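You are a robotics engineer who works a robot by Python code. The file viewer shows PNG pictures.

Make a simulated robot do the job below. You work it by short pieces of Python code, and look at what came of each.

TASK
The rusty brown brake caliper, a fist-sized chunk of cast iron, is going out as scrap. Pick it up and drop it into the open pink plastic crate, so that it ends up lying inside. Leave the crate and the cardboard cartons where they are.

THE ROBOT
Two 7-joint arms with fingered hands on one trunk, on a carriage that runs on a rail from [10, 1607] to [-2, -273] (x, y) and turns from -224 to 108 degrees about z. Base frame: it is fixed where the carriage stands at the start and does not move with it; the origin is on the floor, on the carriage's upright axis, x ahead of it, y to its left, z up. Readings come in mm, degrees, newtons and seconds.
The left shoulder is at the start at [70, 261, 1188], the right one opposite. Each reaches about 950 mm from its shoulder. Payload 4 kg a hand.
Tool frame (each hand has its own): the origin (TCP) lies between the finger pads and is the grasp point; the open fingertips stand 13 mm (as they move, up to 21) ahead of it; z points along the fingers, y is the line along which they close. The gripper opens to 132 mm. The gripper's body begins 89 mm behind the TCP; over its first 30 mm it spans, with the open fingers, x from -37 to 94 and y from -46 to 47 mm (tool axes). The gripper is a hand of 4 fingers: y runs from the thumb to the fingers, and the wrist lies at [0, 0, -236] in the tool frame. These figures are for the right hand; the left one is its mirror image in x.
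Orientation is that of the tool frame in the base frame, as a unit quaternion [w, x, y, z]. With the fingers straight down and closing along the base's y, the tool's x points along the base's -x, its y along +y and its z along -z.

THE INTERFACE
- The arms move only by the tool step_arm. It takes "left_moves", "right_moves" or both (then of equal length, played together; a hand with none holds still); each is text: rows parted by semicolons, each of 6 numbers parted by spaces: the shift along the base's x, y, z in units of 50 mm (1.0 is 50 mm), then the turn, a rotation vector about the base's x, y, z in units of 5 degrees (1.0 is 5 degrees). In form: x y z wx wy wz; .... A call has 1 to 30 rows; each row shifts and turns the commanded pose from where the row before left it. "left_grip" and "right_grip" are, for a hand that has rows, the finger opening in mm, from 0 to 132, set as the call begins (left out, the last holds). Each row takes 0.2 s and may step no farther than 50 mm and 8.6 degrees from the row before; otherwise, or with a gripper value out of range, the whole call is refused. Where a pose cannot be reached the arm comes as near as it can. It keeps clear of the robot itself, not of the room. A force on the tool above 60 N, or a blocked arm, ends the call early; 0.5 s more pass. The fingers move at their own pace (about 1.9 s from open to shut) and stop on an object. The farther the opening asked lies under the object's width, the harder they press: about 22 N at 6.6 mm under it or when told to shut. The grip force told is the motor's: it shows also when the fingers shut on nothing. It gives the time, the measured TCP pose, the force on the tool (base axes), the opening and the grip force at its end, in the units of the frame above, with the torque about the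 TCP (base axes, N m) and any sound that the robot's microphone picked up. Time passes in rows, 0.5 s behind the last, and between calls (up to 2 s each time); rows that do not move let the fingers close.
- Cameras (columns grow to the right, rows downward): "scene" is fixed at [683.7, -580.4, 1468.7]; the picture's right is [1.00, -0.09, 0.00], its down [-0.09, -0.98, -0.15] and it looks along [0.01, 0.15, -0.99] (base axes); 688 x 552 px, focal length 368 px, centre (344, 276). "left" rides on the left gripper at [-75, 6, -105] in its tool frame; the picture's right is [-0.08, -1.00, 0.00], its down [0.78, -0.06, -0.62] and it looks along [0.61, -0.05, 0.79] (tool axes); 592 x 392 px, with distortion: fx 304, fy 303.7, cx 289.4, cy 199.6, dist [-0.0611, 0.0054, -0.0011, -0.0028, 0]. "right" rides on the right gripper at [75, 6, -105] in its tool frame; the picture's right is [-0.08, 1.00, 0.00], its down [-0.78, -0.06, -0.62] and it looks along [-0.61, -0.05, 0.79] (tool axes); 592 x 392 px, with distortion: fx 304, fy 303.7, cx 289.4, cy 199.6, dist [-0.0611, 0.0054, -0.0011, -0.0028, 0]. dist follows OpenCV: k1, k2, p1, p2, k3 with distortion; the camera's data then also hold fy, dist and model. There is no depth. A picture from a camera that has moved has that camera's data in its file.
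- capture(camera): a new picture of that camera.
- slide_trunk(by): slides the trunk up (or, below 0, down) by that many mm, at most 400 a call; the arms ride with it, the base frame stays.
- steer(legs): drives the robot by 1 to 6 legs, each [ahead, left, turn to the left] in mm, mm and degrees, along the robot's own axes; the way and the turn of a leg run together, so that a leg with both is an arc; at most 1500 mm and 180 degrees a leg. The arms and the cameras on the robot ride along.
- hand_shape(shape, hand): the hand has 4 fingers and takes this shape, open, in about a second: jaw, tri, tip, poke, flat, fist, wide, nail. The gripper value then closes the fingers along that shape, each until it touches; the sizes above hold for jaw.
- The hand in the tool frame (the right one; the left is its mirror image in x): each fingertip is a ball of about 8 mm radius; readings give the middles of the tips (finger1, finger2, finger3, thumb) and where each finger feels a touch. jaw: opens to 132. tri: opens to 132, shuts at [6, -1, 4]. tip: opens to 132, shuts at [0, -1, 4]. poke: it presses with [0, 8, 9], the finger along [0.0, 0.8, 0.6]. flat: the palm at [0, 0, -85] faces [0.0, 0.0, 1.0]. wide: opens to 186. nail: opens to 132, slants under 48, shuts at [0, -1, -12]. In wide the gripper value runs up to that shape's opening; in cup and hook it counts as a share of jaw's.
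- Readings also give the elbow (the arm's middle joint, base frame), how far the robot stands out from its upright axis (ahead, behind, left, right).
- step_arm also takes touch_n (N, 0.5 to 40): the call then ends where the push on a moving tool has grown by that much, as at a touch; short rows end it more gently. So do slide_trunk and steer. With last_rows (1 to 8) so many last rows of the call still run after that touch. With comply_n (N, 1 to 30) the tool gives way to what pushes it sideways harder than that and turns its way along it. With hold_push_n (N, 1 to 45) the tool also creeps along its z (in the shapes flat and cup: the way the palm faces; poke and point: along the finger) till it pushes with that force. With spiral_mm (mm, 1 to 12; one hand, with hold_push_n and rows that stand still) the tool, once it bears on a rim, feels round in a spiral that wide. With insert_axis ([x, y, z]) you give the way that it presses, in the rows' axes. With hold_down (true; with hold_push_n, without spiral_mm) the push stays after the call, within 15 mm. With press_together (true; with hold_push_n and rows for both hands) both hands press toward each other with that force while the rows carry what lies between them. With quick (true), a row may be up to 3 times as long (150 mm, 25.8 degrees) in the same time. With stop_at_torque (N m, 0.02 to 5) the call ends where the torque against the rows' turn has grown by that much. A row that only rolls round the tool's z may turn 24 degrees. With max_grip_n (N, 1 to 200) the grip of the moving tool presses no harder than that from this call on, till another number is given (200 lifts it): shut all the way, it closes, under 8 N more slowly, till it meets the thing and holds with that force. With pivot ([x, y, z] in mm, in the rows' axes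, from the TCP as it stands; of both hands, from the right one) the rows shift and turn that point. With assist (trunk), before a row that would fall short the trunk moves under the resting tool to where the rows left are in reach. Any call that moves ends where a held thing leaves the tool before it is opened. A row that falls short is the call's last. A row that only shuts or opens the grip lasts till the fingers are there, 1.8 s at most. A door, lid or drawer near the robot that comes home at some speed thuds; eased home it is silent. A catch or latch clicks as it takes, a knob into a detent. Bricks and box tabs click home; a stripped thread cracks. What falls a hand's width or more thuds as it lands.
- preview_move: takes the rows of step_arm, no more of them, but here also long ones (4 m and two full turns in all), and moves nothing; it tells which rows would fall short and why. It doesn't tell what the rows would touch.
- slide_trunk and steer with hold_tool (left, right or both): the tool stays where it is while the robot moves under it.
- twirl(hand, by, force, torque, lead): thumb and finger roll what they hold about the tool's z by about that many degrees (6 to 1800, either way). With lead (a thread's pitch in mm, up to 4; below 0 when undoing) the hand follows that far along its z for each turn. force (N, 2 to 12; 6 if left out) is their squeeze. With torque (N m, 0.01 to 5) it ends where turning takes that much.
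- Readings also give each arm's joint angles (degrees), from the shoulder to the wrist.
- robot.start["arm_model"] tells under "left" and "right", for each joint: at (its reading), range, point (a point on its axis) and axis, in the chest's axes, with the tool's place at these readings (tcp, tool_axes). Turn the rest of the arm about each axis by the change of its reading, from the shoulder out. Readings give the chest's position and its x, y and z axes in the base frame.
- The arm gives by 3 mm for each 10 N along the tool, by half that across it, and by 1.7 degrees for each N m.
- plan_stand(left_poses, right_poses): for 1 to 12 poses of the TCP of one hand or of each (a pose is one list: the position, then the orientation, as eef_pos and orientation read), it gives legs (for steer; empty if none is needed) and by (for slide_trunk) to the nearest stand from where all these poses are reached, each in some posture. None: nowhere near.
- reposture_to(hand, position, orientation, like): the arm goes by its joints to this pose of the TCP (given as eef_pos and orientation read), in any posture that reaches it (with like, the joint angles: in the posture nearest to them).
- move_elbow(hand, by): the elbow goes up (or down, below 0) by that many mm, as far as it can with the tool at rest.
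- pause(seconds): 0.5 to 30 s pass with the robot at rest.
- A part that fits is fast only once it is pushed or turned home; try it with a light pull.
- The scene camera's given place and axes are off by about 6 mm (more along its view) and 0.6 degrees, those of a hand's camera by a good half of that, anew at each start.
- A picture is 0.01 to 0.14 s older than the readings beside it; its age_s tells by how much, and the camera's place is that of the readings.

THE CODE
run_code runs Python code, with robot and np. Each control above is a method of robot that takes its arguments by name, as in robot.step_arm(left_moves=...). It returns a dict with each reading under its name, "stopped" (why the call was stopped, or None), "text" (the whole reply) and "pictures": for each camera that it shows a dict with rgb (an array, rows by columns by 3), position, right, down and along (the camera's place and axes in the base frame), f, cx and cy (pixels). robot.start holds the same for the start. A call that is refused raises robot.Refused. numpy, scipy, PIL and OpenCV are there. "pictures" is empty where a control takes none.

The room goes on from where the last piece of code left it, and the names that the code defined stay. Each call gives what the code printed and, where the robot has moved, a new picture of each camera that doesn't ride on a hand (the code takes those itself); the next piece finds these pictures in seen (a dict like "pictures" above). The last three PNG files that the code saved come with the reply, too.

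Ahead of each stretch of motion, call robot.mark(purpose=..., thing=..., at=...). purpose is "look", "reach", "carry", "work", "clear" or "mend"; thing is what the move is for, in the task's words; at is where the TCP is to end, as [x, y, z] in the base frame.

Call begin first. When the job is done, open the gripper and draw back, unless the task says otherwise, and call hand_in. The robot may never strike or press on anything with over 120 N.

Request:
begin()

```text
The code runs in /workdir/runs/start0.
t: 0.0
left_eef_pos: [484.3, -3.3, 618.8]
left_orientation: [0.0, 0.0, 1.0, 0.0]
left_wrist_force: [-0.6, 1.5, -0.3]
left_torque: [-0.03, 0.06, -0.01]
left_grip_width: 131.7
left_grip_force: 0.0
left_shape: jaw
left_fingertips: [[-23.2, 74.4, 4.7], [0.0, 73.8, 6.0], [23.2, 73.7, 5.0], [0.0, -76.7, 3.7]]
left_joint angles: [18.7, -6.8, -46.6, 79.0, 9.1, -96.7, 137.4]
left_elbow: [209.3, 195.4, 849.3]
right_eef_pos: [357.9, -458.4, 593.4]
right_orientation: [0.0, -0.001, 1.0, 0.0]
right_wrist_force: [0.1, 0.1, 0.1]
right_torque: [0.04, 0.0, 0.0]
right_grip_width: 131.9
right_grip_force: 0.1
right_shape: jaw
right_fingertips: [[22.6, 74.8, 4.7], [0.0, 74.4, 5.6], [-22.6, 74.2, 4.9], [-0.2, -74.7, 3.6]]
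right_joint angles: [-9.7, 55.6, -29.6, 109.0, 41.5, -70.4, -55.6]
right_elbow: [61.1, -560.5, 965.3]
trunk travel left (down, up): [-665.0, 275.0]
robot x, y, heading: [1.5, -2.3, 0.1]
stands out: [584.0, 218.0, 1818.0, 644.0]
chest position: [0.7, -0.5, 1188.2]
chest axes: [[1.0, 0.0, 0.0], [0.0, 1.0, 0.0], [0.0, 0.0, 1.0]]
at 0 s; pictures: scene
```

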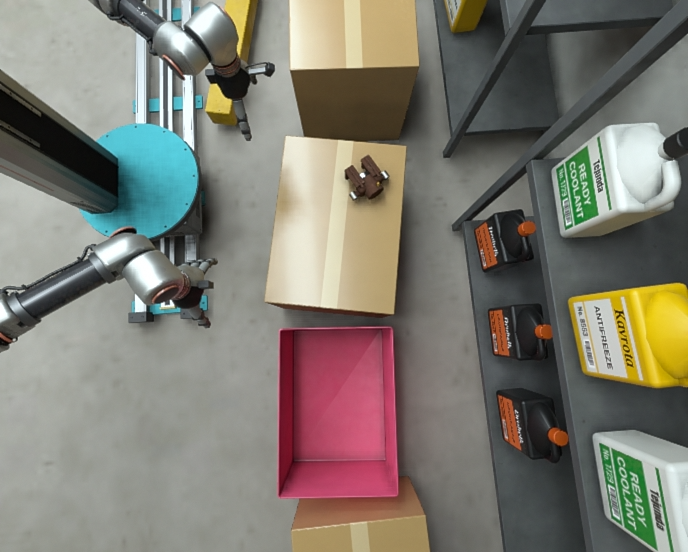

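```python
from PIL import Image
import cv2
print(robot.start.keys())
sc=robot.start['pictures']['scene']
print({k:v for k,v in sc.items() if k!='rgb'})
im=Image.fromarray(sc['rgb'])
im.crop((320,130,420,230)).resize((900,900),Image.BICUBIC).save('crop.png')
L=robot.capture(camera='left'); R=robot.capture(camera='right')
print(L.keys())
Lp=L['pictures']['left'];Rp=R['pictures']['right']
for p,n in((Lp,'l'),(Rp,'r')):
    print({k:v for k,v in p.items() if k!='rgb'})
    Image.fromarray(p['rgb']).save(n+'.png')
print(robot.start['arm_model'])
```

```text
dict_keys(['stopped', 'text', 't', 'left_eef_pos', 'left_orientation', 'left_wrist_force', 'left_torque', 'left_grip_width', 'left_grip_force', 'left_shape', 'left_fingertips', 'left_joint angles', 'left_elbow', 'right_eef_pos', 'right_orientation', 'right_wrist_force', 'right_torque', 'right_grip_width', 'right_grip_force', 'right_shape', 'right_fingertips', 'right_joint angles', 'right_elbow', 'trunk travel left (down, up)', 'robot x, y, heading', 'stands out', 'chest position', 'chest axes', 'pictures', 'arm_model'])
{'position': array([ 683.7, -580.4, 1468.7]), 'right': array([ 0.9961, -0.0885,  0.    ]), 'down': array([-0.0875, -0.9846, -0.1512]), 'along': array([ 0.0134,  0.1506, -0.9885]), 'f': 368.0, 'cx': 344.0, 'cy': 276.0, 'age_s': 0.036}
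dict_keys(['stopped', 'text', 'taken', 'pictures'])
{'position': array([559.2,   3.2, 723.3]), 'right': array([ 0.0785, -0.9969, -0.0023]), 'down': array([-0.7845, -0.0632,  0.6169]), 'along': array([-0.6151, -0.0466, -0.787 ]), 'f': 304.0, 'cx': 289.4, 'cy': 199.6, 'fy': 303.7, 'dist': array([-0.0611,  0.0054, -0.0011, -0.0028,  0.    ]), 'model': 'radial', 'age_s': 0.021}
{'position': array([ 284. , -452.7,  698. ]), 'right': array([ 7.670e-02,  9.971e-01, -7.000e-04]), 'down': array([ 0.7852, -0.0599,  0.6163]), 'along': array([ 0.6144, -0.0478, -0.7876]), 'f': 304.0, 'cx': 289.4, 'cy': 199.6, 'fy': 303.7, 'dist': array([-0.0611,  0.0054, -0.0011, -0.0028,  0.    ]), 'model': 'radial', 'age_s': 0.031}
{'left': {'at': [18.73, -6.79, -46.64, 79.02, 9.07, -96.73, 137.42], 'range': [[-66.0, 170.0], [-23.0, 147.0], [-147.0, 147.0], [2.0, 144.0], [-164.0, 164.0], [-115.0, 115.0], [-172.0, 172.0]], 'point': [[70.0, 187.9, 0.0], [70.0, 261.0, 0.0], [105.7, 247.8, -105.1], [208.3, 194.3, -340.9], [285.5, 117.7, -359.2], [484.1, -2.8, -332.9], [484.1, -2.8, -387.9]], 'axis': [[0.0, -1.0, 0.0], [0.947, 0.0, 0.3212], [-0.3189, 0.1182, 0.9404], [-0.7146, -0.6818, -0.1567], [-0.6719, 0.7313, -0.1172], [-0.7363, -0.6766, -0.0001], [-0.0001, 0.0, 1.0]], 'slides': [False, False, False, False, False, False, False], 'tcp': [484.2, -2.8, -569.2], 'tool_axes': [[-1.0, -0.0001, -0.0001], [-0.0001, 1.0, 0.0], [0.0001, 0.0, -1.0]]}, 'right': {'at': [-9.69, 55.59, -29.56, 108.99, 41.48, -70.36, -55.65], 'range': [[-66.0, 170.0], [-23.0, 147.0], [-147.0, 147.0], [2.0, 144.0], [-164.0, 164.0], [-115.0, 115.0], [-172.0, 172.0]], 'point': [[70.0, -187.9, 0.0], [70.0, -261.0, 0.0], [59.4, -353.3, -62.3], [59.3, -559.7, -224.7], [146.6, -525.0, -282.4], [357.8, -458.9, -357.9], [357.8, -458.9, -412.9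]], 'axis': [[0.0, -1.0, 0.0], [-0.9857, 0.0, 0.1684], [-0.0951, -0.825, -0.5571], [0.6071, -0.4916, 0.6243], [0.777, 0.5321, -0.3365], [0.5653, -0.8249, 0.0008], [0.0002, -0.0009, -1.0]], 'slides': [False, False, False, False, False, False, False], 'tcp': [357.9, -459.1, -594.3], 'tool_axes': [[-1.0, -0.0012, -0.0002], [-0.0012, 1.0, -0.0009], [0.0002, -0.0009, -1.0]]}}
at 0 s; pictures: crop.png, l.png, r.png
```

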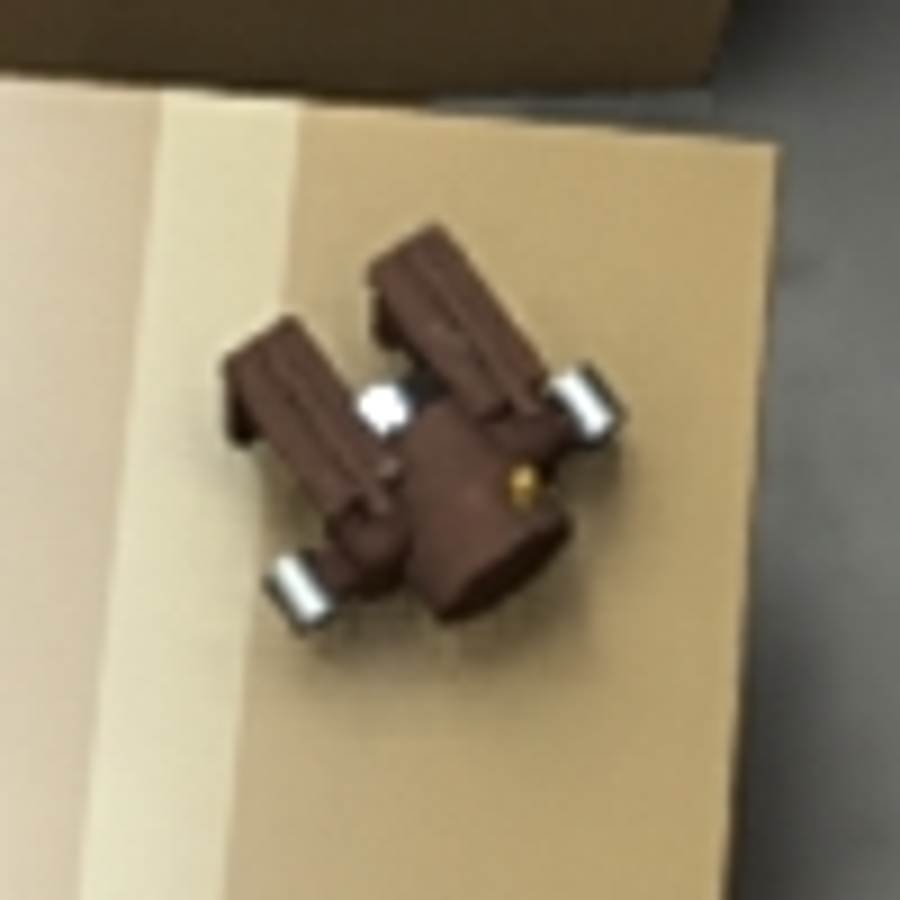

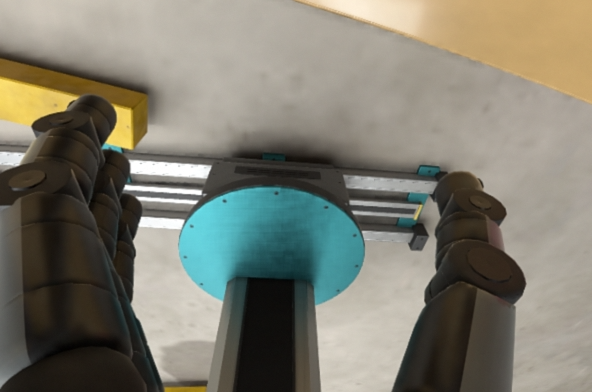

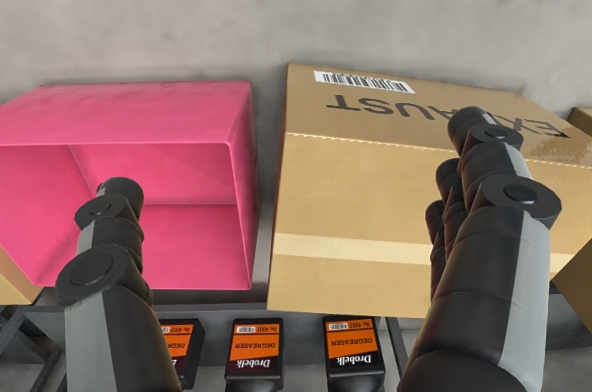

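```python
def ray(p,u,v):
    if 'dist' in p:
        K=np.array([[p['f'],0,p['cx']],[0,p['fy'],p['cy']],[0,0,1]])
        x,y=cv2.undistortPoints(np.array([[[u,v]]],float),K,np.array(p['dist']))[0,0]
    else:
        x,y=(u-p['cx'])/p['f'],(v-p['cy'])/p['f']
    d=x*np.array(p['right'])+y*np.array(p['down'])+np.array(p['along'])
    return np.array(p['position']),d/np.linalg.norm(d)
def tri(*obs):
    A=np.zeros((3,3));b=np.zeros(3);rs=[]
    for p,u,v in obs:
        o,d=ray(p,u,v);M=np.eye(3)-np.outer(d,d);A+=M;b+=M@o;rs.append((o,M))
    X=np.linalg.solve(A,b)
    return X.round(1),[round(float(np.linalg.norm(M@(X-o))),1) for o,M in rs]
def onz(p,u,v,z):
    o,d=ray(p,u,v);return (o+d*(z-o[2])/d[2]).round(1)
def proj(p,X):
    q=np.array(X,float)-p['position'];c=np.array([q@p['right'],q@p['down'],q@p['along']])
    if 'dist' in p:
        K=np.array([[p['f'],0,p['cx']],[0,p['fy'],p['cy']],[0,0,1]])
        return cv2.projectPoints(c[None],np.zeros(3),np.zeros(3),K,np.array(p['dist']))[0][0,0]
    return np.array([p['cx']+p['f']*c[0]/c[2],p['cy']+p['f']*c[1]/c[2]])
print('carton',tri((sc,265,302),(Rp,285,132)),tri((sc,394,316),(Rp,267,310)))
print('crate',tri((sc,279,328),(Rp,230,143)),tri((sc,393,327),(Rp,251,289)),tri((sc,398,496),(Rp,33,287)))
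print('crate floor',tri((sc,383,329),(Rp,238,205)),tri((sc,385,460),(Rp,80,205)))
print('floor',onz(Rp,288,63,0),onz(Rp,250,82,0))
im.crop((240,100,440,340)).resize((1000,1200),Image.BICUBIC).save('crop.png')
im.crop((240,300,440,540)).resize((1000,1200),Image.BICUBIC).save('crop2.png')
Image.fromarray(Rp['rgb']).resize((1184,784),Image.BICUBIC).save('r.png')
```

```text
carton (array([ 451.2, -469.6,  345.9]), [1.7, 1.7]) (array([ 839. , -543.4,  350.2]), [1.9, 1.9])
crate (array([ 481.4, -551.3,  306. ]), [2.3, 2.3]) (array([ 838.8, -578.8,  297.5]), [1.1, 1.1]) (array([  798.2, -1068.5,   304.7]), [1.9, 1.9])
crate floor (array([ 822.9, -610.1,   34.2]), [31.2, 31.2]) (array([  777.8, -1065.8,    47.1]), [20.4, 20.4])
floor [ 452.  -468.8    0. ] [ 486.2 -557.4    0. ]
at 0 s; pictures: crop.png, crop2.png, r.png
```

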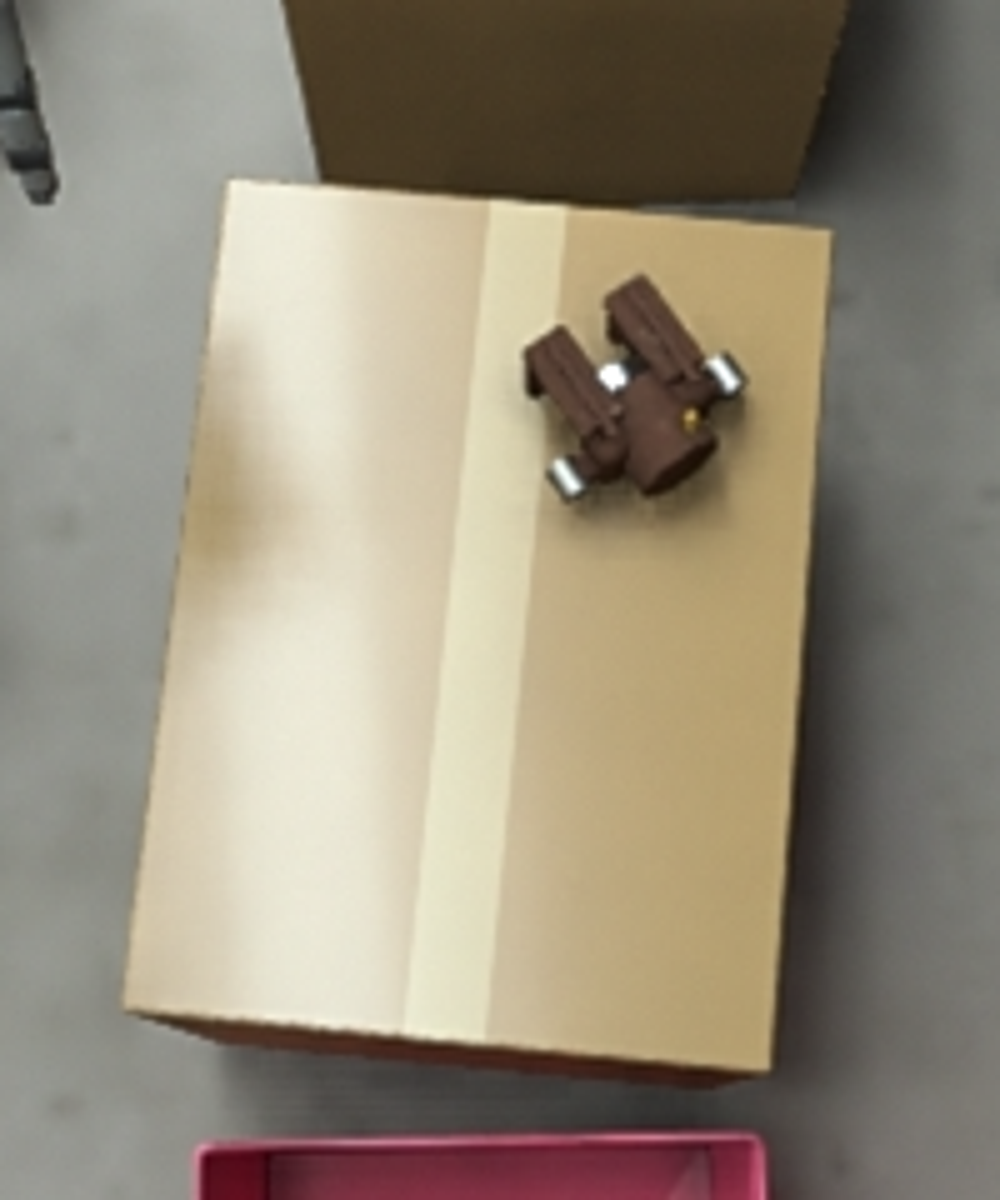

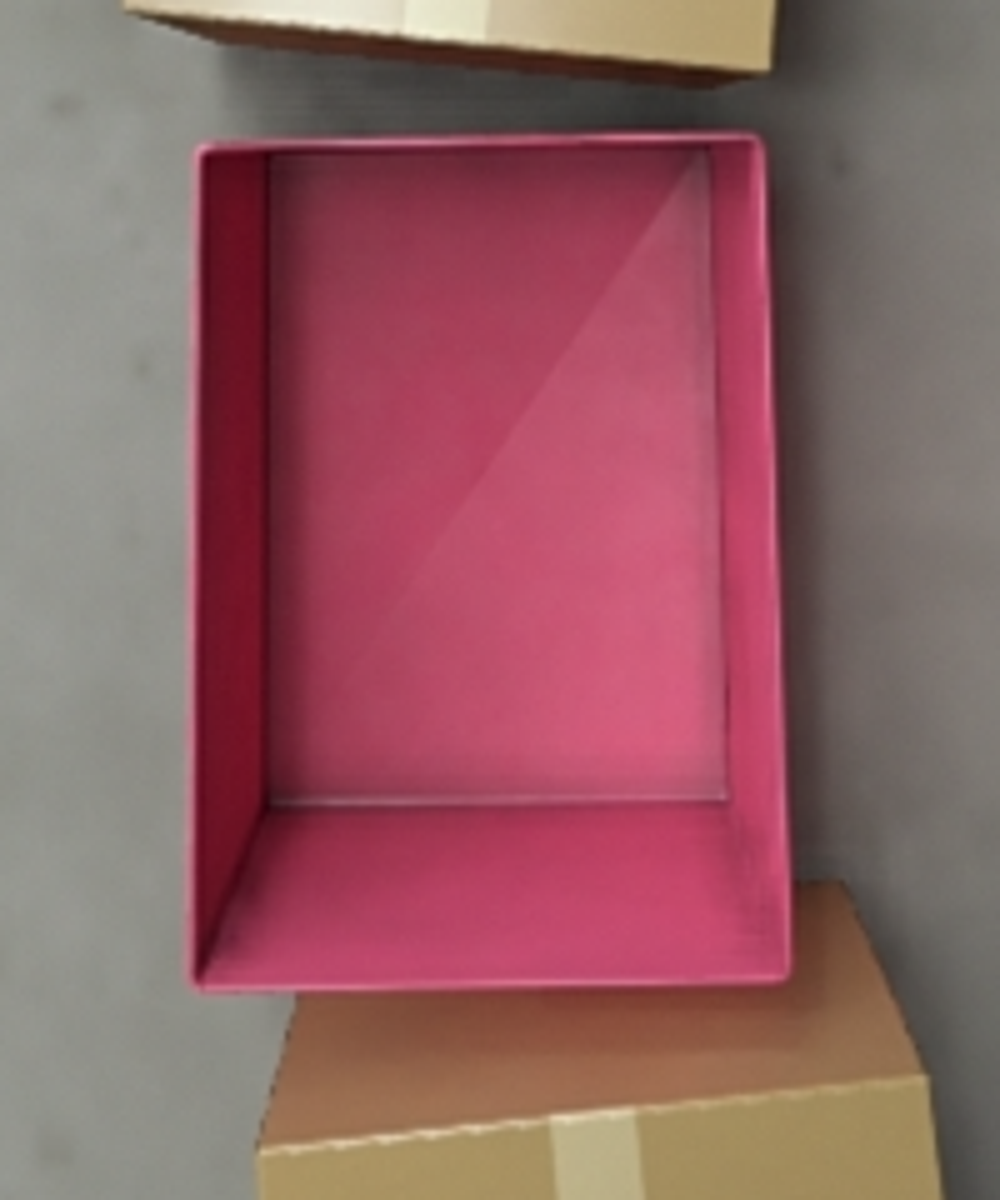

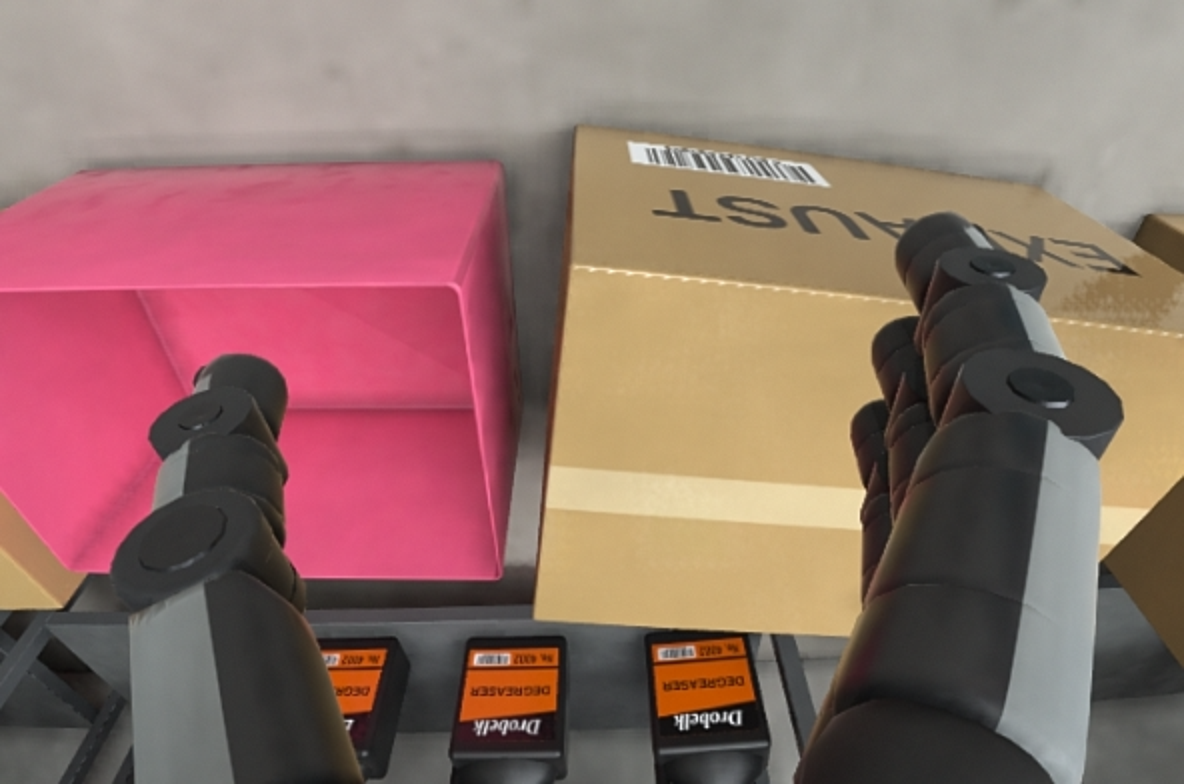

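```python
def c9(u,v): return 320+u/9-0.5,130+v/9-0.5
pts={'armL tip outer':(222,362,410),'armL tip inner':(290,315,410),'armR tip inner':(368,268,410),'armR tip outer':(433,224,410),'armR root outer':(548,375,410),'armL root outer':(325,505,410),'pinL':(300,590,385),'pinR':(585,405,385),'cyl end L':(445,615,385),'cyl end R':(570,520,385),'cyl end top':(495,545,410),'cyl front top':(425,420,410),'bleeder':(523,482,420),'armL foot':(238,443,348),'armR foot':(385,345,348)}
for k,(u,v,z) in pts.items(): print(k,onz(sc,*c9(u,v),z))
print('carton', [onz(sc,u,v,348) for u,v in((286,136),(406,146),(394,314),(265,302))])
print('crate', [onz(sc,u,v,302) for u,v in((279,328),(393,327),(398,496),(278,498))])
print('tall carton foot',onz(sc,304,136,0),onz(sc,399,139,0))
for z in (400,450,500,550,600): print(z,onz(sc,291,69,z),onz(sc,419,66,z))
print('south carton foot',onz(sc,408,476,0))
for z in (200,250,300,350): print(z,onz(sc,425,515,z),onz(sc,292,530,z))
print('shelf post',onz(sc,455,228,0),onz(sc,446,155,0))
```

```text
armL tip outer [727.5 -93.1 410. ]
armL tip inner [752.  -78.3 410. ]
armR tip inner [780.  -63.8 410. ]
armR tip outer [803.5 -49.9 410. ]
armR root outer [ 836.9 -107.5  410. ]
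armL root outer [ 757.5 -146.8  410. ]
pinL [ 747.9 -166.3  385. ]
pinR [ 852.1 -108.3  385. ]
cyl end L [ 796.5 -179.6  385. ]
cyl end R [ 842.6 -149.4  385. ]
cyl end top [ 813.  -165.9  410. ]
cyl front top [ 793.9 -119.8  410. ]
bleeder [ 823.3 -148.7  420. ]
armL foot [733.1 -95.5 348. ]
armR foot [788.9 -63.3 348. ]
carton [array([550.9,  68.6, 348. ]), array([ 9.379e+02, -9.000e-01,  3.480e+02]), array([ 839.6, -539.2,  348. ]), array([ 452. , -468.2,  348. ])]
crate [array([ 481.6, -549.1,  302. ]), array([ 838.5, -577.7,  302. ]), array([  799.7, -1068.1,   302. ]), array([  448.1, -1042.3,   302. ])]
tall carton foot [586.5 263.3   0. ] [990.7 213.5   0. ]
400 [588.1 268.  400. ] [999.2 242.2 400. ]
450 [592.5 228.3 450. ] [984.4 203.7 450. ]
500 [597.  188.6 500. ] [969.7 165.2 500. ]
550 [601.5 148.9 550. ] [954.9 126.7 550. ]
600 [606.  109.2 600. ] [940.1  88.2 600. ]
south carton foot [  874.5 -1129.      0. ]
200 [  889.  -1173.9   200. ] [  465.7 -1180.    200. ]
250 [  880.9 -1150.5   250. ] [  474.3 -1156.4   250. ]
300 [  872.8 -1127.1   300. ] [  482.9 -1132.7   300. ]
350 [  864.7 -1103.7   350. ] [  491.5 -1109.1   350. ]
shelf post [1176.8 -197.9    0. ] [1181.6  123.3    0. ]
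at 0 s; pictures: none, as the robot has not moved
```

```python
from scipy.spatial.transform import Rotation as Rot
R0=Rot.from_quat([0,1,0,0])
def Rz(a): return Rot.from_euler('z',a,degrees=True)
def wq(r):
    x,y,z,w=r.as_quat();return [float(w),float(x),float(y),float(z)]
def rq(q): return Rot.from_quat([q[1],q[2],q[3],q[0]])
for yaw in (30,-60,120):
  for yaw2 in (0,-40):
    P=[[795,-120,375]+wq(Rz(yaw)*R0),[795,-120,480]+wq(Rz(yaw)*R0),[630,-760,450]+wq(Rz(yaw2)*R0),[630,-760,70]+wq(Rz(yaw2)*R0)]
    print(yaw,yaw2,robot.plan_stand(right_poses=P)['text'])
print('yellow',[onz(sc,u,v,z) for u,v,z in((207,113,100),(231,115,100),(214,122,0),(237,125,0))])
print(tri((sc,231,115),(Lp,146,93)),tri((sc,207,113),(Lp,133,108)))
```

```text
30 0 legs: [[-1.7, -270.2, 0.0], [0.0, 0.0, 60.0]]
by: -600.0
30 -40 legs: [[-1.7, -270.2, 0.0], [0.0, 0.0, 60.0]]
by: -600.0
-60 0 legs: [[-1.7, -270.2, 0.0], [0.0, 0.0, 60.0]]
by: -600.0
-60 -40 legs: [[-1.7, -270.2, 0.0], [0.0, 0.0, 60.0]]
by: -600.0
120 0 legs: [[-1.7, -270.2, 0.0], [0.0, 0.0, 60.0]]
by: -600.0
120 -40 legs: [[-1.7, -270.2, 0.0], [0.0, 0.0, 60.0]]
by: -600.0
yellow [array([210.4, 340. , 100. ]), array([306.5, 322.6, 100. ]), array([204.5, 362.4,   0. ]), array([302.7, 339.6,   0. ])]
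(array([345.9, 253.1, 189.2]), [15.8, 15.8]) (array([186.4, 427.1, -68.1]), [35.9, 35.9])
at 0 s; pictures: scene
```

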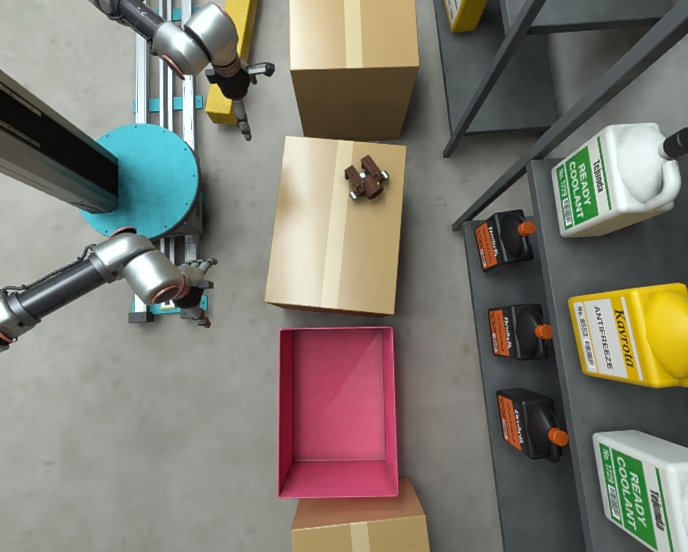

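```python
robot.mark(purpose='reach',thing='brake caliper',at=[580,-240,593])
r=robot.steer(legs=[[-1.7,-268,0],[0,0,56]])
print(r['text'])
R1=robot.capture(camera='right')['pictures']['right']
Image.fromarray(R1['rgb']).resize((1184,784),Image.BICUBIC).save('r.png')
print({k:v for k,v in R1.items() if k!='rgb'})
```

```text
t: 5.1
left_eef_pos: [266.5, 150.4, 619.2]
left_orientation: [0.0, -0.474, 0.88, -0.001]
left_wrist_force: [-0.2, 1.0, -0.5]
left_torque: [-0.01, -0.02, 0.03]
left_grip_width: 131.7
left_grip_force: 0.1
left_shape: jaw
left_fingertips: [[-23.2, 74.4, 4.7], [0.0, 73.8, 6.0], [23.2, 73.7, 5.0], [0.0, -76.7, 3.7]]
left_joint angles: [21.2, -3.6, -51.5, 80.1, 14.3, -96.1, 141.8]
left_elbow: [-57.6, 51.6, 847.9]
right_eef_pos: [578.6, -206.7, 593.7]
right_orientation: [0.0, -0.476, 0.88, -0.001]
right_wrist_force: [0.1, 0.0, 1.0]
right_torque: [0.03, 0.0, -0.02]
right_grip_width: 131.9
right_grip_force: 0.0
right_shape: jaw
right_fingertips: [[22.6, 74.8, 4.7], [0.0, 74.4, 5.6], [-22.6, 74.2, 4.9], [-0.2, -74.7, 3.6]]
right_joint angles: [-9.7, 55.5, -29.6, 108.9, 41.5, -70.4, -55.7]
right_elbow: [500.0, -511.8, 962.5]
trunk travel left (down, up): [-666.0, 274.0]
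robot x, y, heading: [-4.2, -249.2, 56.6]
stands out: [1803.0, 259.0, 1228.0, 644.0]
chest position: [-0.9, -253.8, 1187.4]
chest axes: [[0.5492, 0.8357, 0.0001], [-0.8357, 0.5492, 0.0002], [0.0001, -0.0002, 1.0]]
{'position': array([ 533.4, -264.9,  699.5]), 'right': array([-7.902e-01,  6.129e-01, -4.000e-04]), 'down': array([0.4822, 0.622 , 0.617 ]), 'along': array([ 0.3784,  0.4874, -0.7869]), 'f': 304.0, 'cx': 289.4, 'cy': 199.6, 'fy': 303.7, 'dist': array([-0.0611,  0.0054, -0.0011, -0.0028,  0.    ]), 'model': 'radial', 'age_s': 0.045}
at 5 s; pictures: scene, r.png
```

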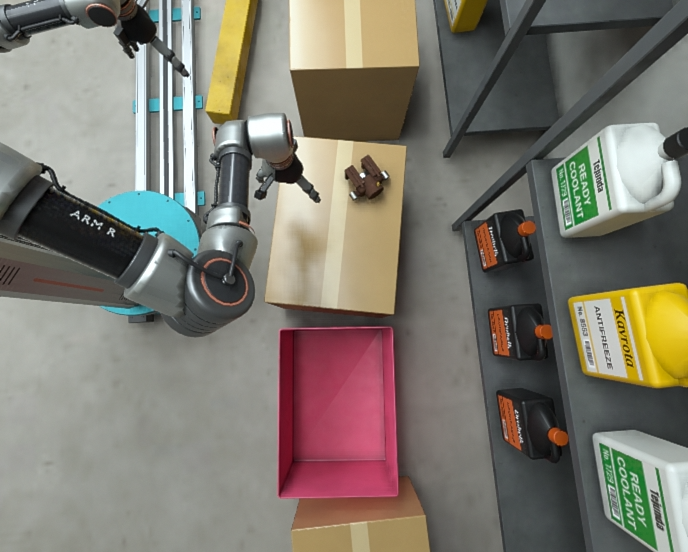

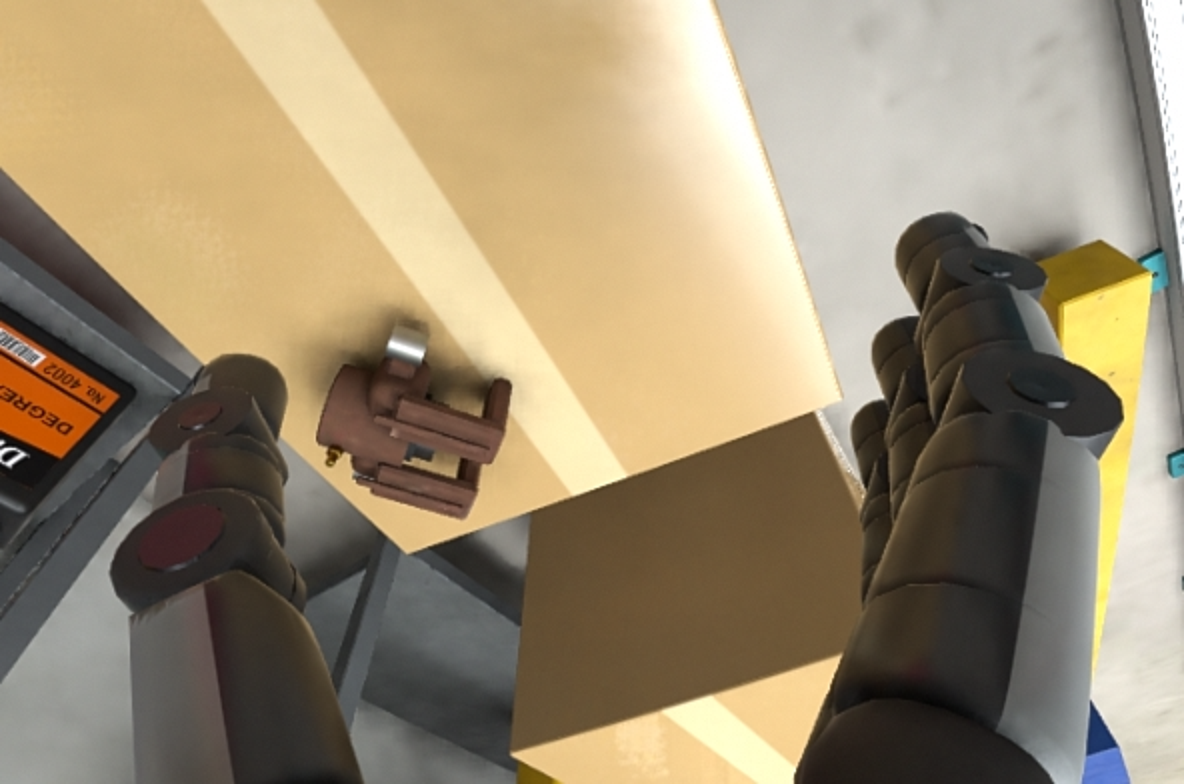

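```python
c=Image.fromarray(R1['rgb']).crop((150,150,270,270)).resize((1080,1080),Image.LANCZOS)
c.save('crop.png')
print('carton corners',tri((sc,405.7,145.6),(R1,204,276)),tri((sc,285.3,135.7),(R1,420.5,199.5)))
print('tall',tri((sc,418.5,66),(R1,255.5,376)))
s2=seen['scene']
avg=(sc['rgb'].astype(float)+s2['rgb'].astype(float))/2
Image.fromarray((255*(avg/255)**0.7).astype(np.uint8)).crop((335,145,400,210)).resize((1040,1040),Image.LANCZOS).save('crop2.png')
```

```text
carton corners (array([ 9.372e+02, -7.000e-01,  3.482e+02]), [1.0, 1.0]) (array([548.4,  67.9, 352.3]), [0.9, 0.9])
tall (array([983.1, 204.7, 449.1]), [0.1, 0.1])
at 5 s; pictures: crop.png, crop2.png
```

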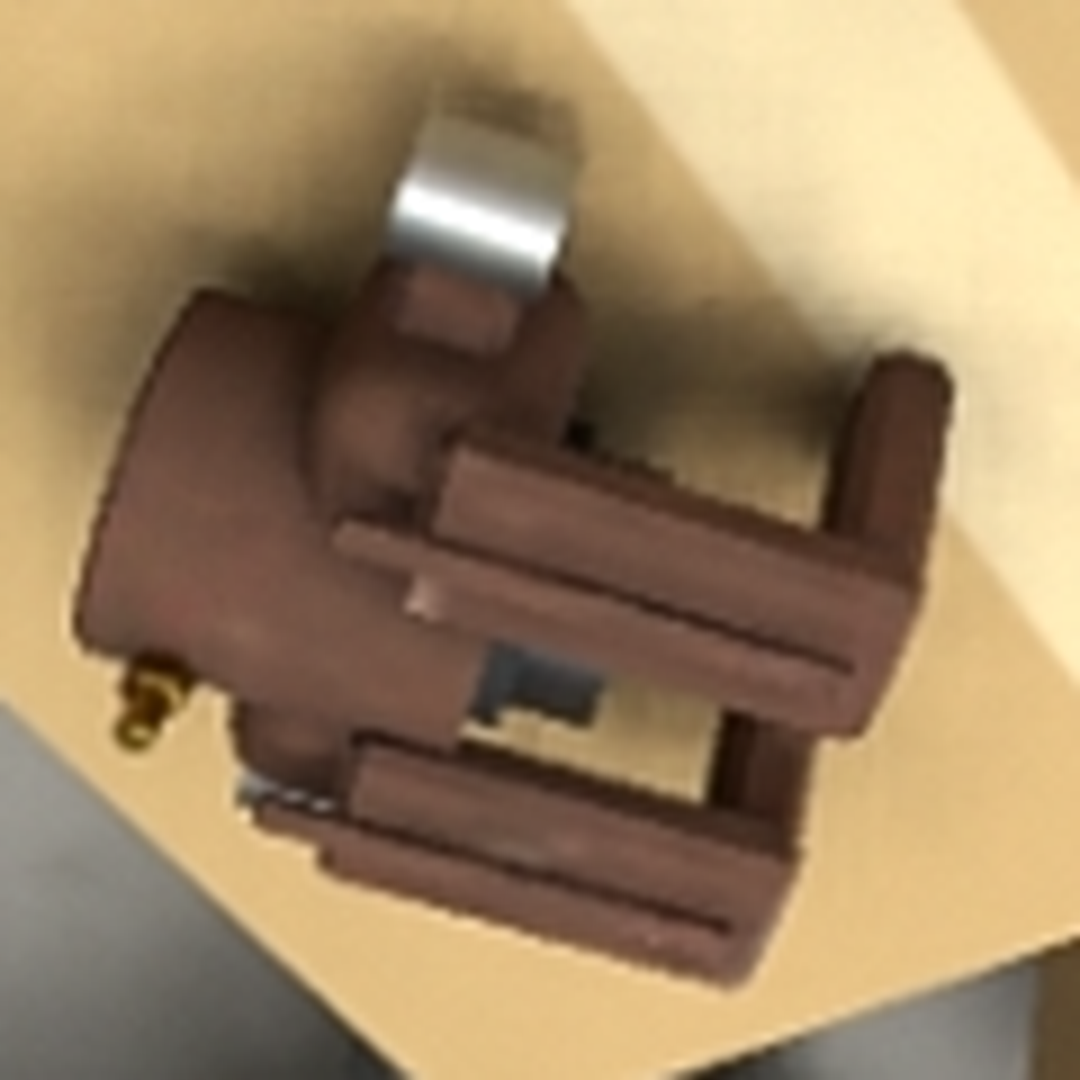

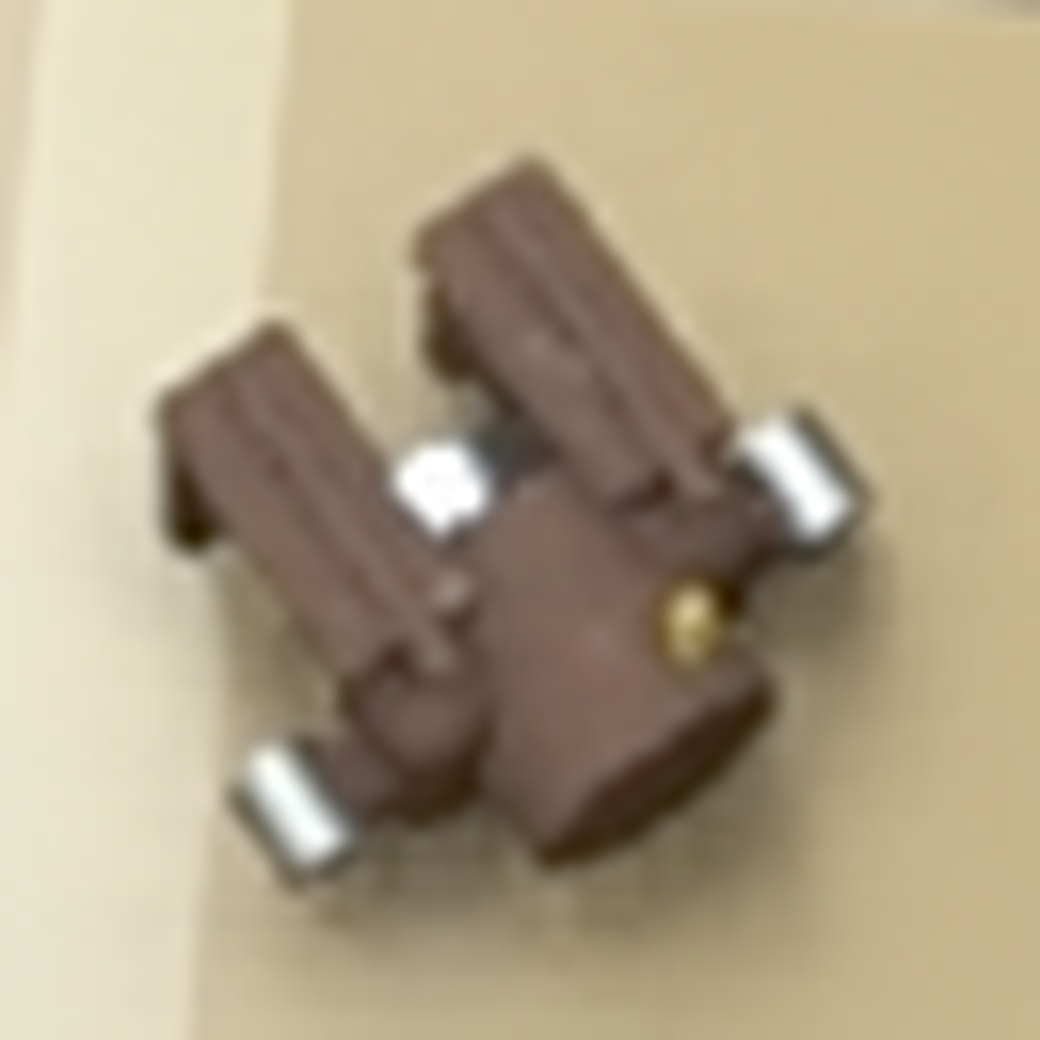

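```python
def S(u,v): return (sc,335+u/16-0.5,145+v/16-0.5)
def H(u,v): return (R1,150+u/9-0.5,150+v/9-0.5)
F={'armL tip outer':(S(157,400),H(918,590)),'armL tip inner':(S(275,318),H(862,738)),'armR tip inner':(S(413,238),H(802,855)),'armR tip outer':(S(530,153),H(742,990)),
'armL root outer':(S(340,675),H(455,447)),'armR root inner':(S(612,505),H(365,755)),'bleeder':(S(692,612),H(137,730)),'pinL':(S(297,812),H(485,195)),'ribL end':(S(440,660),H(345,535)),'ribR end':(S(705,485),H(265,815)),'footL':(S(190,540),H(912,365))}
X={}
for k,o in F.items():
    X[k],e=tri(*o);print(k,X[k],e)
a=(X['armL tip outer']-X['armL root outer'])+(X['armR tip inner']-X['armR root inner']);a[2]=0;a/=np.linalg.norm(a)
b=X['armR tip outer']-X['armL tip outer'];print('axis',np.degrees(np.arctan2(a[1],a[0])),np.degrees(np.arctan2(b[1],b[0])),np.linalg.norm(b))
O=(X['armR tip outer']+X['armL tip outer'])/2;O[2]=0
bb=np.array([a[1],-a[0],0])
loc=lambda P:np.array([(P-O)@a,(P-O)@bb,P[2]]).round(1)
for k in X: print(k,loc(X[k]))
for z in (375,380,385): print('cyl end',z,loc(onz(*S(545,865),z)),loc(onz(*S(778,695),z)))
for z in (405,410,415): print('cyl end top',z,loc(onz(*S(650,745),z)),loc(onz(*H(88,570),z)))
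```

```text
armL tip outer [728.4 -91.7 405.9] [1.1, 1.1]
armL tip inner [752.  -78.  409.3] [0.4, 0.4]
armR tip inner [780.3 -62.  404.7] [0.5, 0.5]
armR tip outer [803.6 -50.2 411.7] [0.5, 0.5]
armL root outer [ 757.5 -151.7  410.9] [1.0, 1.0]
armR root inner [ 812.1 -121.4  410.4] [0.1, 0.1]
bleeder [ 823.5 -149.5  421.9] [0.8, 0.8]
pinL [ 748.9 -164.7  373.9] [1.8, 1.8]
ribL end [ 776.  -153.   417.1] [1.1, 1.1]
ribR end [ 829.4 -123.   415.5] [1.8, 1.8]
footL [734.5 -95.2 349.7] [0.4, 0.4]
axis 117.02386643074729 28.892623925863944 86.0867585636723
armL tip outer [ -1.4 -42.9 405.9]
armL tip inner [ 1.000e-01 -1.570e+01  4.093e+02]
armR tip inner [  1.5  16.8 404.7]
armR tip outer [  1.4  42.9 411.7]
armL root outer [-68.1 -44.3 410.9]
armR root inner [-65.9  18.1 410.4]
bleeder [-96.1  15.5 421.9]
pinL [-75.7 -57.8 373.9]
ribL end [-77.6 -28.4 417.1]
ribR end [-75.2  32.8 415.5]
footL [ -7.3 -39.1 349.7]
cyl end 375 [-109.1  -21.9  375. ] [-104.2   35.3  375. ]
cyl end 380 [-110.6  -23.2  380. ] [-105.5   33.7  380. ]
cyl end 385 [-111.9  -24.5  385. ] [-107.    32.2  385. ]
cyl end top 405 [-1.082e+02  1.000e-01  4.050e+02] [-111.1    4.6  405. ]
cyl end top 410 [-109.6   -1.4  410. ] [-110.3   -0.5  410. ]
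cyl end top 415 [-111.1   -2.9  415. ] [-109.6   -5.6  415. ]
at 5 s; pictures: none, as the robot has not moved
```

```python
tc=dict(R1);tc.update(position=np.array([75,6,-105.]),right=np.array([-.078,.997,0.]),down=np.array([-.785,-.061,-.617]),along=np.array([-.615,-.048,.787]))
def onx(u,v,x):
    o,d=ray(tc,u/2,v/2);return (o+d*(x-o[0])/d[0]).round(1)
for n,u,v,x in (('f1 tip',940,255,23),('f1 dip',992,265,33),('f1 pip',1040,385,34),('f1 inner dist',920,325,23),('f1 inner mid',915,470,23),('f1 inner prox',860,620,23),('f1 inner base',800,760,23),('th tip',240,395,0),('th dip',200,413,10),('th pip',180,537,11),('th inner',287,470,0),('th inner',305,600,0),('th inner',355,770,0)):
    print(n,onx(u,v,x))
print(proj(tc,[23,74.8,4.7])*2,proj(tc,[0,-74.7,3.6])*2)
im.crop((190,50,290,150)).resize((900,900),Image.LANCZOS).save('crop.png')
Image.fromarray(s2['rgb']).crop((240,120,340,220)).resize((900,900),Image.LANCZOS).save('crop2.png')
```

```text
f1 tip [23.  69.7 -1.6]
f1 dip [ 33.   63.3 -25.6]
f1 pip [ 34.   52.3 -55.1]
f1 inner dist [ 23.   55.4 -25.1]
f1 inner mid [ 23.   41.2 -55.8]
f1 inner prox [ 23.   28.2 -74.4]
f1 inner base [ 23.   19.4 -86.2]
th tip [  0.  -75.   -0.1]
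th dip [ 10.  -69.9 -19. ]
th pip [ 11.  -56.8 -49.8]
th inner [  0.  -54.3 -25.1]
th inner [  0.  -40.6 -53.5]
th inner [  0.  -26.2 -77.4]
[950.31027087 239.85716738] [248.42878496 384.82565232]
at 5 s; pictures: crop.png, crop2.png
```

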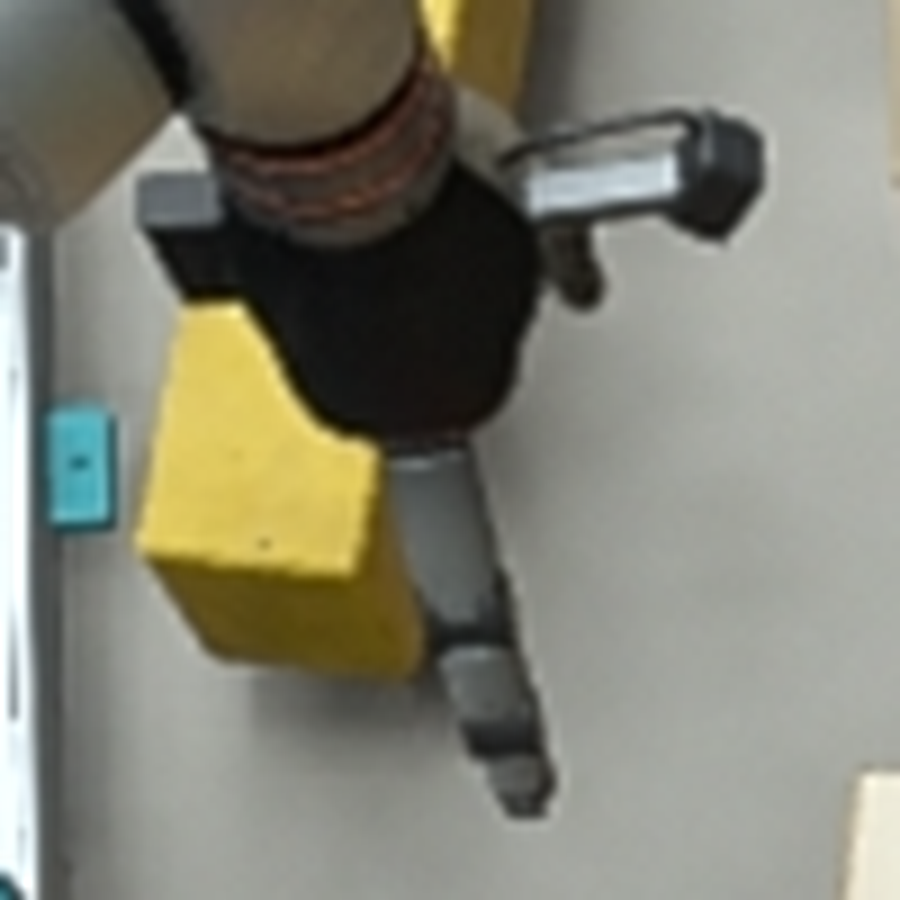

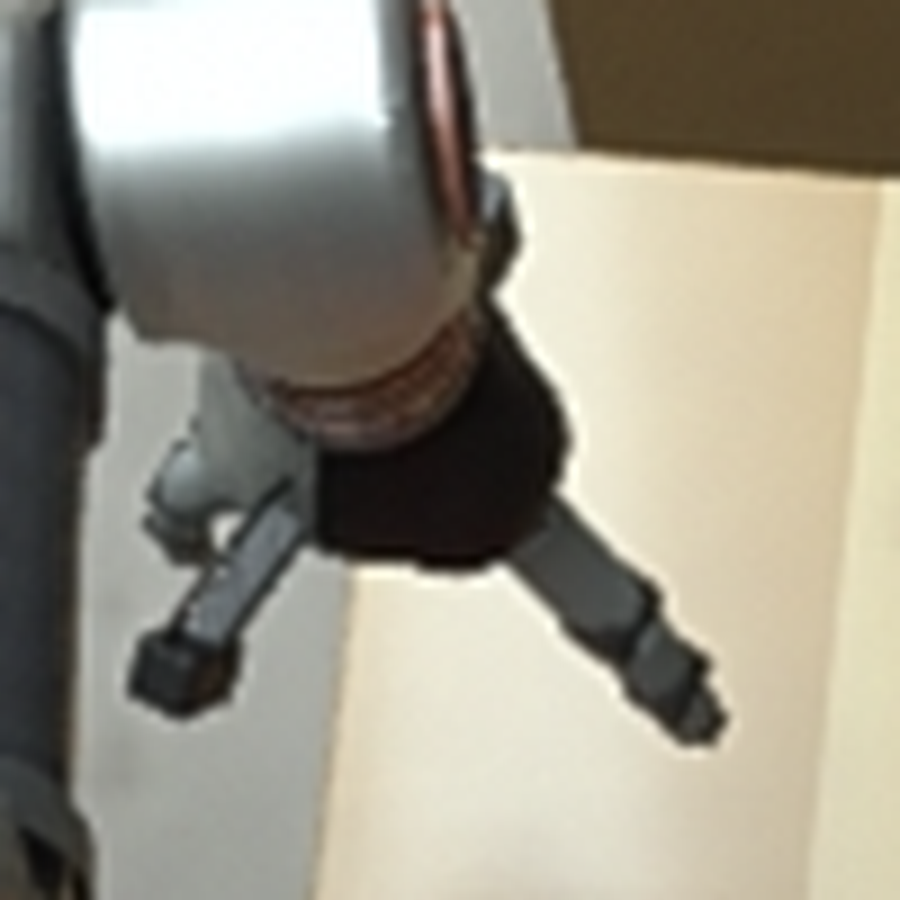

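```python
robot.mark(purpose='reach',thing='brake caliper',at=[579,-207,594])
r=robot.slide_trunk(by=-400,hold_tool='both')
print(r['text'])
def rows(P,Q):
    out=[]
    for i in range(1,len(P)):
        d=(np.array(P[i])-np.array(P[i-1]))/50
        w=np.degrees((Q[i]*Q[i-1].inv()).as_rotvec())/5
        out.append(' '.join('%.4f'%x for x in (*d,*w)))
    return '; '.join(out)
def ease(n):
    t=np.linspace(0,1,n+1);return 0.5*(t+(3*t**2-2*t**3))
def bez(C,t):
    C=[np.array(c,float) for c in C]
    while len(C)>1: C=[(1-t)*p+t*q for p,q in zip(C[:-1],C[1:])]
    return C[0]
def path(r,ctrl,Rend,n):
    p0=np.array(r['right_eef_pos']);q0=rq(r['right_orientation']);rv=(Rend*q0.inv()).as_rotvec()
    ts=ease(n)
    return rows([bez([p0]+ctrl,t) for t in ts],[Rot.from_rotvec(rv*t)*q0 for t in ts])
Rg=Rz(29)*R0
mv=path(r,[[770,-128,570],[792,-119,475]],Rg,11)
print(robot.preview_move(right_moves=mv)['text'])
```

```text
t: 7.2
left_eef_pos: [267.1, 150.1, 619.4]
left_orientation: [0.0, -0.474, 0.88, -0.001]
left_wrist_force: [-0.4, 0.2, -1.0]
left_torque: [-0.01, 0.02, -0.01]
left_grip_width: 131.7
left_grip_force: 0.0
left_shape: jaw
left_fingertips: [[-23.2, 74.4, 4.7], [0.0, 73.8, 6.0], [23.2, 73.7, 5.0], [0.0, -76.7, 3.7]]
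left_joint angles: [23.4, -5.0, -48.3, 94.4, 15.3, -113.1, 143.0]
left_elbow: [-41.0, 58.1, 752.0]
left hand out of reach, approached as far as the arm can: row 1
right_eef_pos: [578.5, -206.3, 594.0]
right_orientation: [0.0, -0.476, 0.88, -0.001]
right_wrist_force: [-0.3, -1.1, 0.5]
right_torque: [0.0, -0.01, -0.02]
right_grip_width: 131.9
right_grip_force: 0.1
right_shape: jaw
right_fingertips: [[22.6, 74.8, 4.7], [0.0, 74.4, 5.6], [-22.6, 74.2, 4.9], [-0.2, -74.7, 3.6]]
right_joint angles: [-14.0, 67.1, -21.0, 124.7, 50.2, -76.5, -49.0]
right_elbow: [534.6, -532.8, 926.6]
trunk travel left (down, up): [-559.0, 381.0]
robot x, y, heading: [-4.2, -249.2, 56.6]
stands out: [1803.0, 259.0, 1228.0, 683.0]
chest position: [-1.2, -252.3, 1084.5]
chest axes: [[0.5489, 0.8359, 0.0001], [-0.8359, 0.5489, -0.0001], [-0.0001, 0.0, 1.0]]
every row is in reach
right fingertips at the last pose, as now bent (base frame): [[736.0, -65.0, 469.0], [756.0, -54.0, 469.0], [777.0, -43.0, 469.0], [829.0, -184.0, 470.0]]
at 7 s; pictures: scene
```

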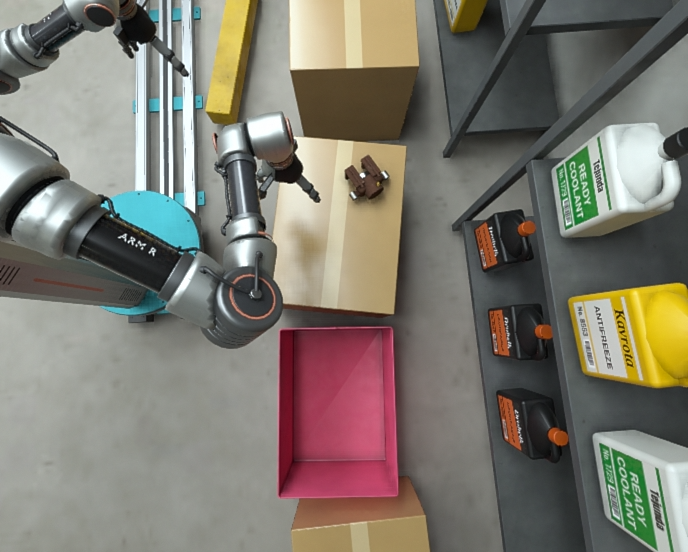

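```python
mv=path(r,[[792,-119,596]],Rg,8)
pv=robot.preview_move(right_moves=mv);print(pv['text'])
assert 'every row is in reach' in pv['text']
robot.mark(purpose='reach',thing='brake caliper',at=[792,-119,465])
r=robot.step_arm(right_moves=mv,right_grip=132)
print(r['stopped'],r['right_eef_pos'],r['chest position'])
assert r['stopped'] is None
R2=robot.capture(camera='right')['pictures']['right']
r=robot.slide_trunk(by=465-r['right_eef_pos'][2])
print(r['text'])
R3=robot.capture(camera='right')['pictures']['right']
Image.fromarray(R2['rgb']).resize((1184,784),Image.BICUBIC).save('r2.png')
Image.fromarray(R3['rgb']).resize((1184,784),Image.BICUBIC).save('r3.png')
```

```text
every row is in reach
right fingertips at the last pose, as now bent (base frame): [[736.0, -65.0, 591.0], [756.0, -54.0, 591.0], [776.0, -43.0, 591.0], [828.0, -184.0, 592.0]]
None [791.2, -118.3, 597.2] [-1.1, -252.2, 1084.5]
t: 11.5
left_eef_pos: [266.9, 150.6, 487.6]
left_orientation: [0.0, -0.474, 0.88, -0.001]
left_wrist_force: [0.2, 0.1, -0.4]
left_torque: [0.01, -0.03, 0.0]
left_grip_width: 131.7
left_grip_force: 0.0
left_shape: jaw
left_fingertips: [[-23.2, 74.4, 4.7], [0.0, 73.8, 6.0], [23.2, 73.7, 5.0], [0.0, -76.7, 3.7]]
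left_joint angles: [23.3, -5.1, -48.1, 94.6, 15.2, -113.4, 142.9]
left_elbow: [-42.4, 55.3, 619.9]
right_eef_pos: [790.2, -118.3, 466.5]
right_orientation: [0.001, -0.251, 0.968, 0.002]
right_wrist_force: [0.2, -0.6, -0.7]
right_torque: [0.03, -0.01, 0.0]
right_grip_width: 131.9
right_grip_force: 0.1
right_shape: jaw
right_fingertips: [[22.6, 74.8, 4.7], [0.0, 74.4, 5.6], [-22.6, 74.2, 4.9], [-0.2, -74.7, 3.6]]
right_joint angles: [27.1, 49.7, -27.8, 76.2, 54.6, -86.7, -55.9]
right_elbow: [560.1, -373.5, 740.5]
trunk travel left (down, up): [-427.0, 513.0]
robot x, y, heading: [-4.2, -249.2, 56.6]
stands out: [1803.0, 259.0, 1228.0, 670.0]
chest position: [-1.0, -252.6, 950.2]
chest axes: [[0.5489, 0.8359, 0.0001], [-0.8359, 0.5489, -0.0001], [-0.0001, 0.0, 1.0]]
at 12 s; pictures: scene, r2.png, r3.png
```

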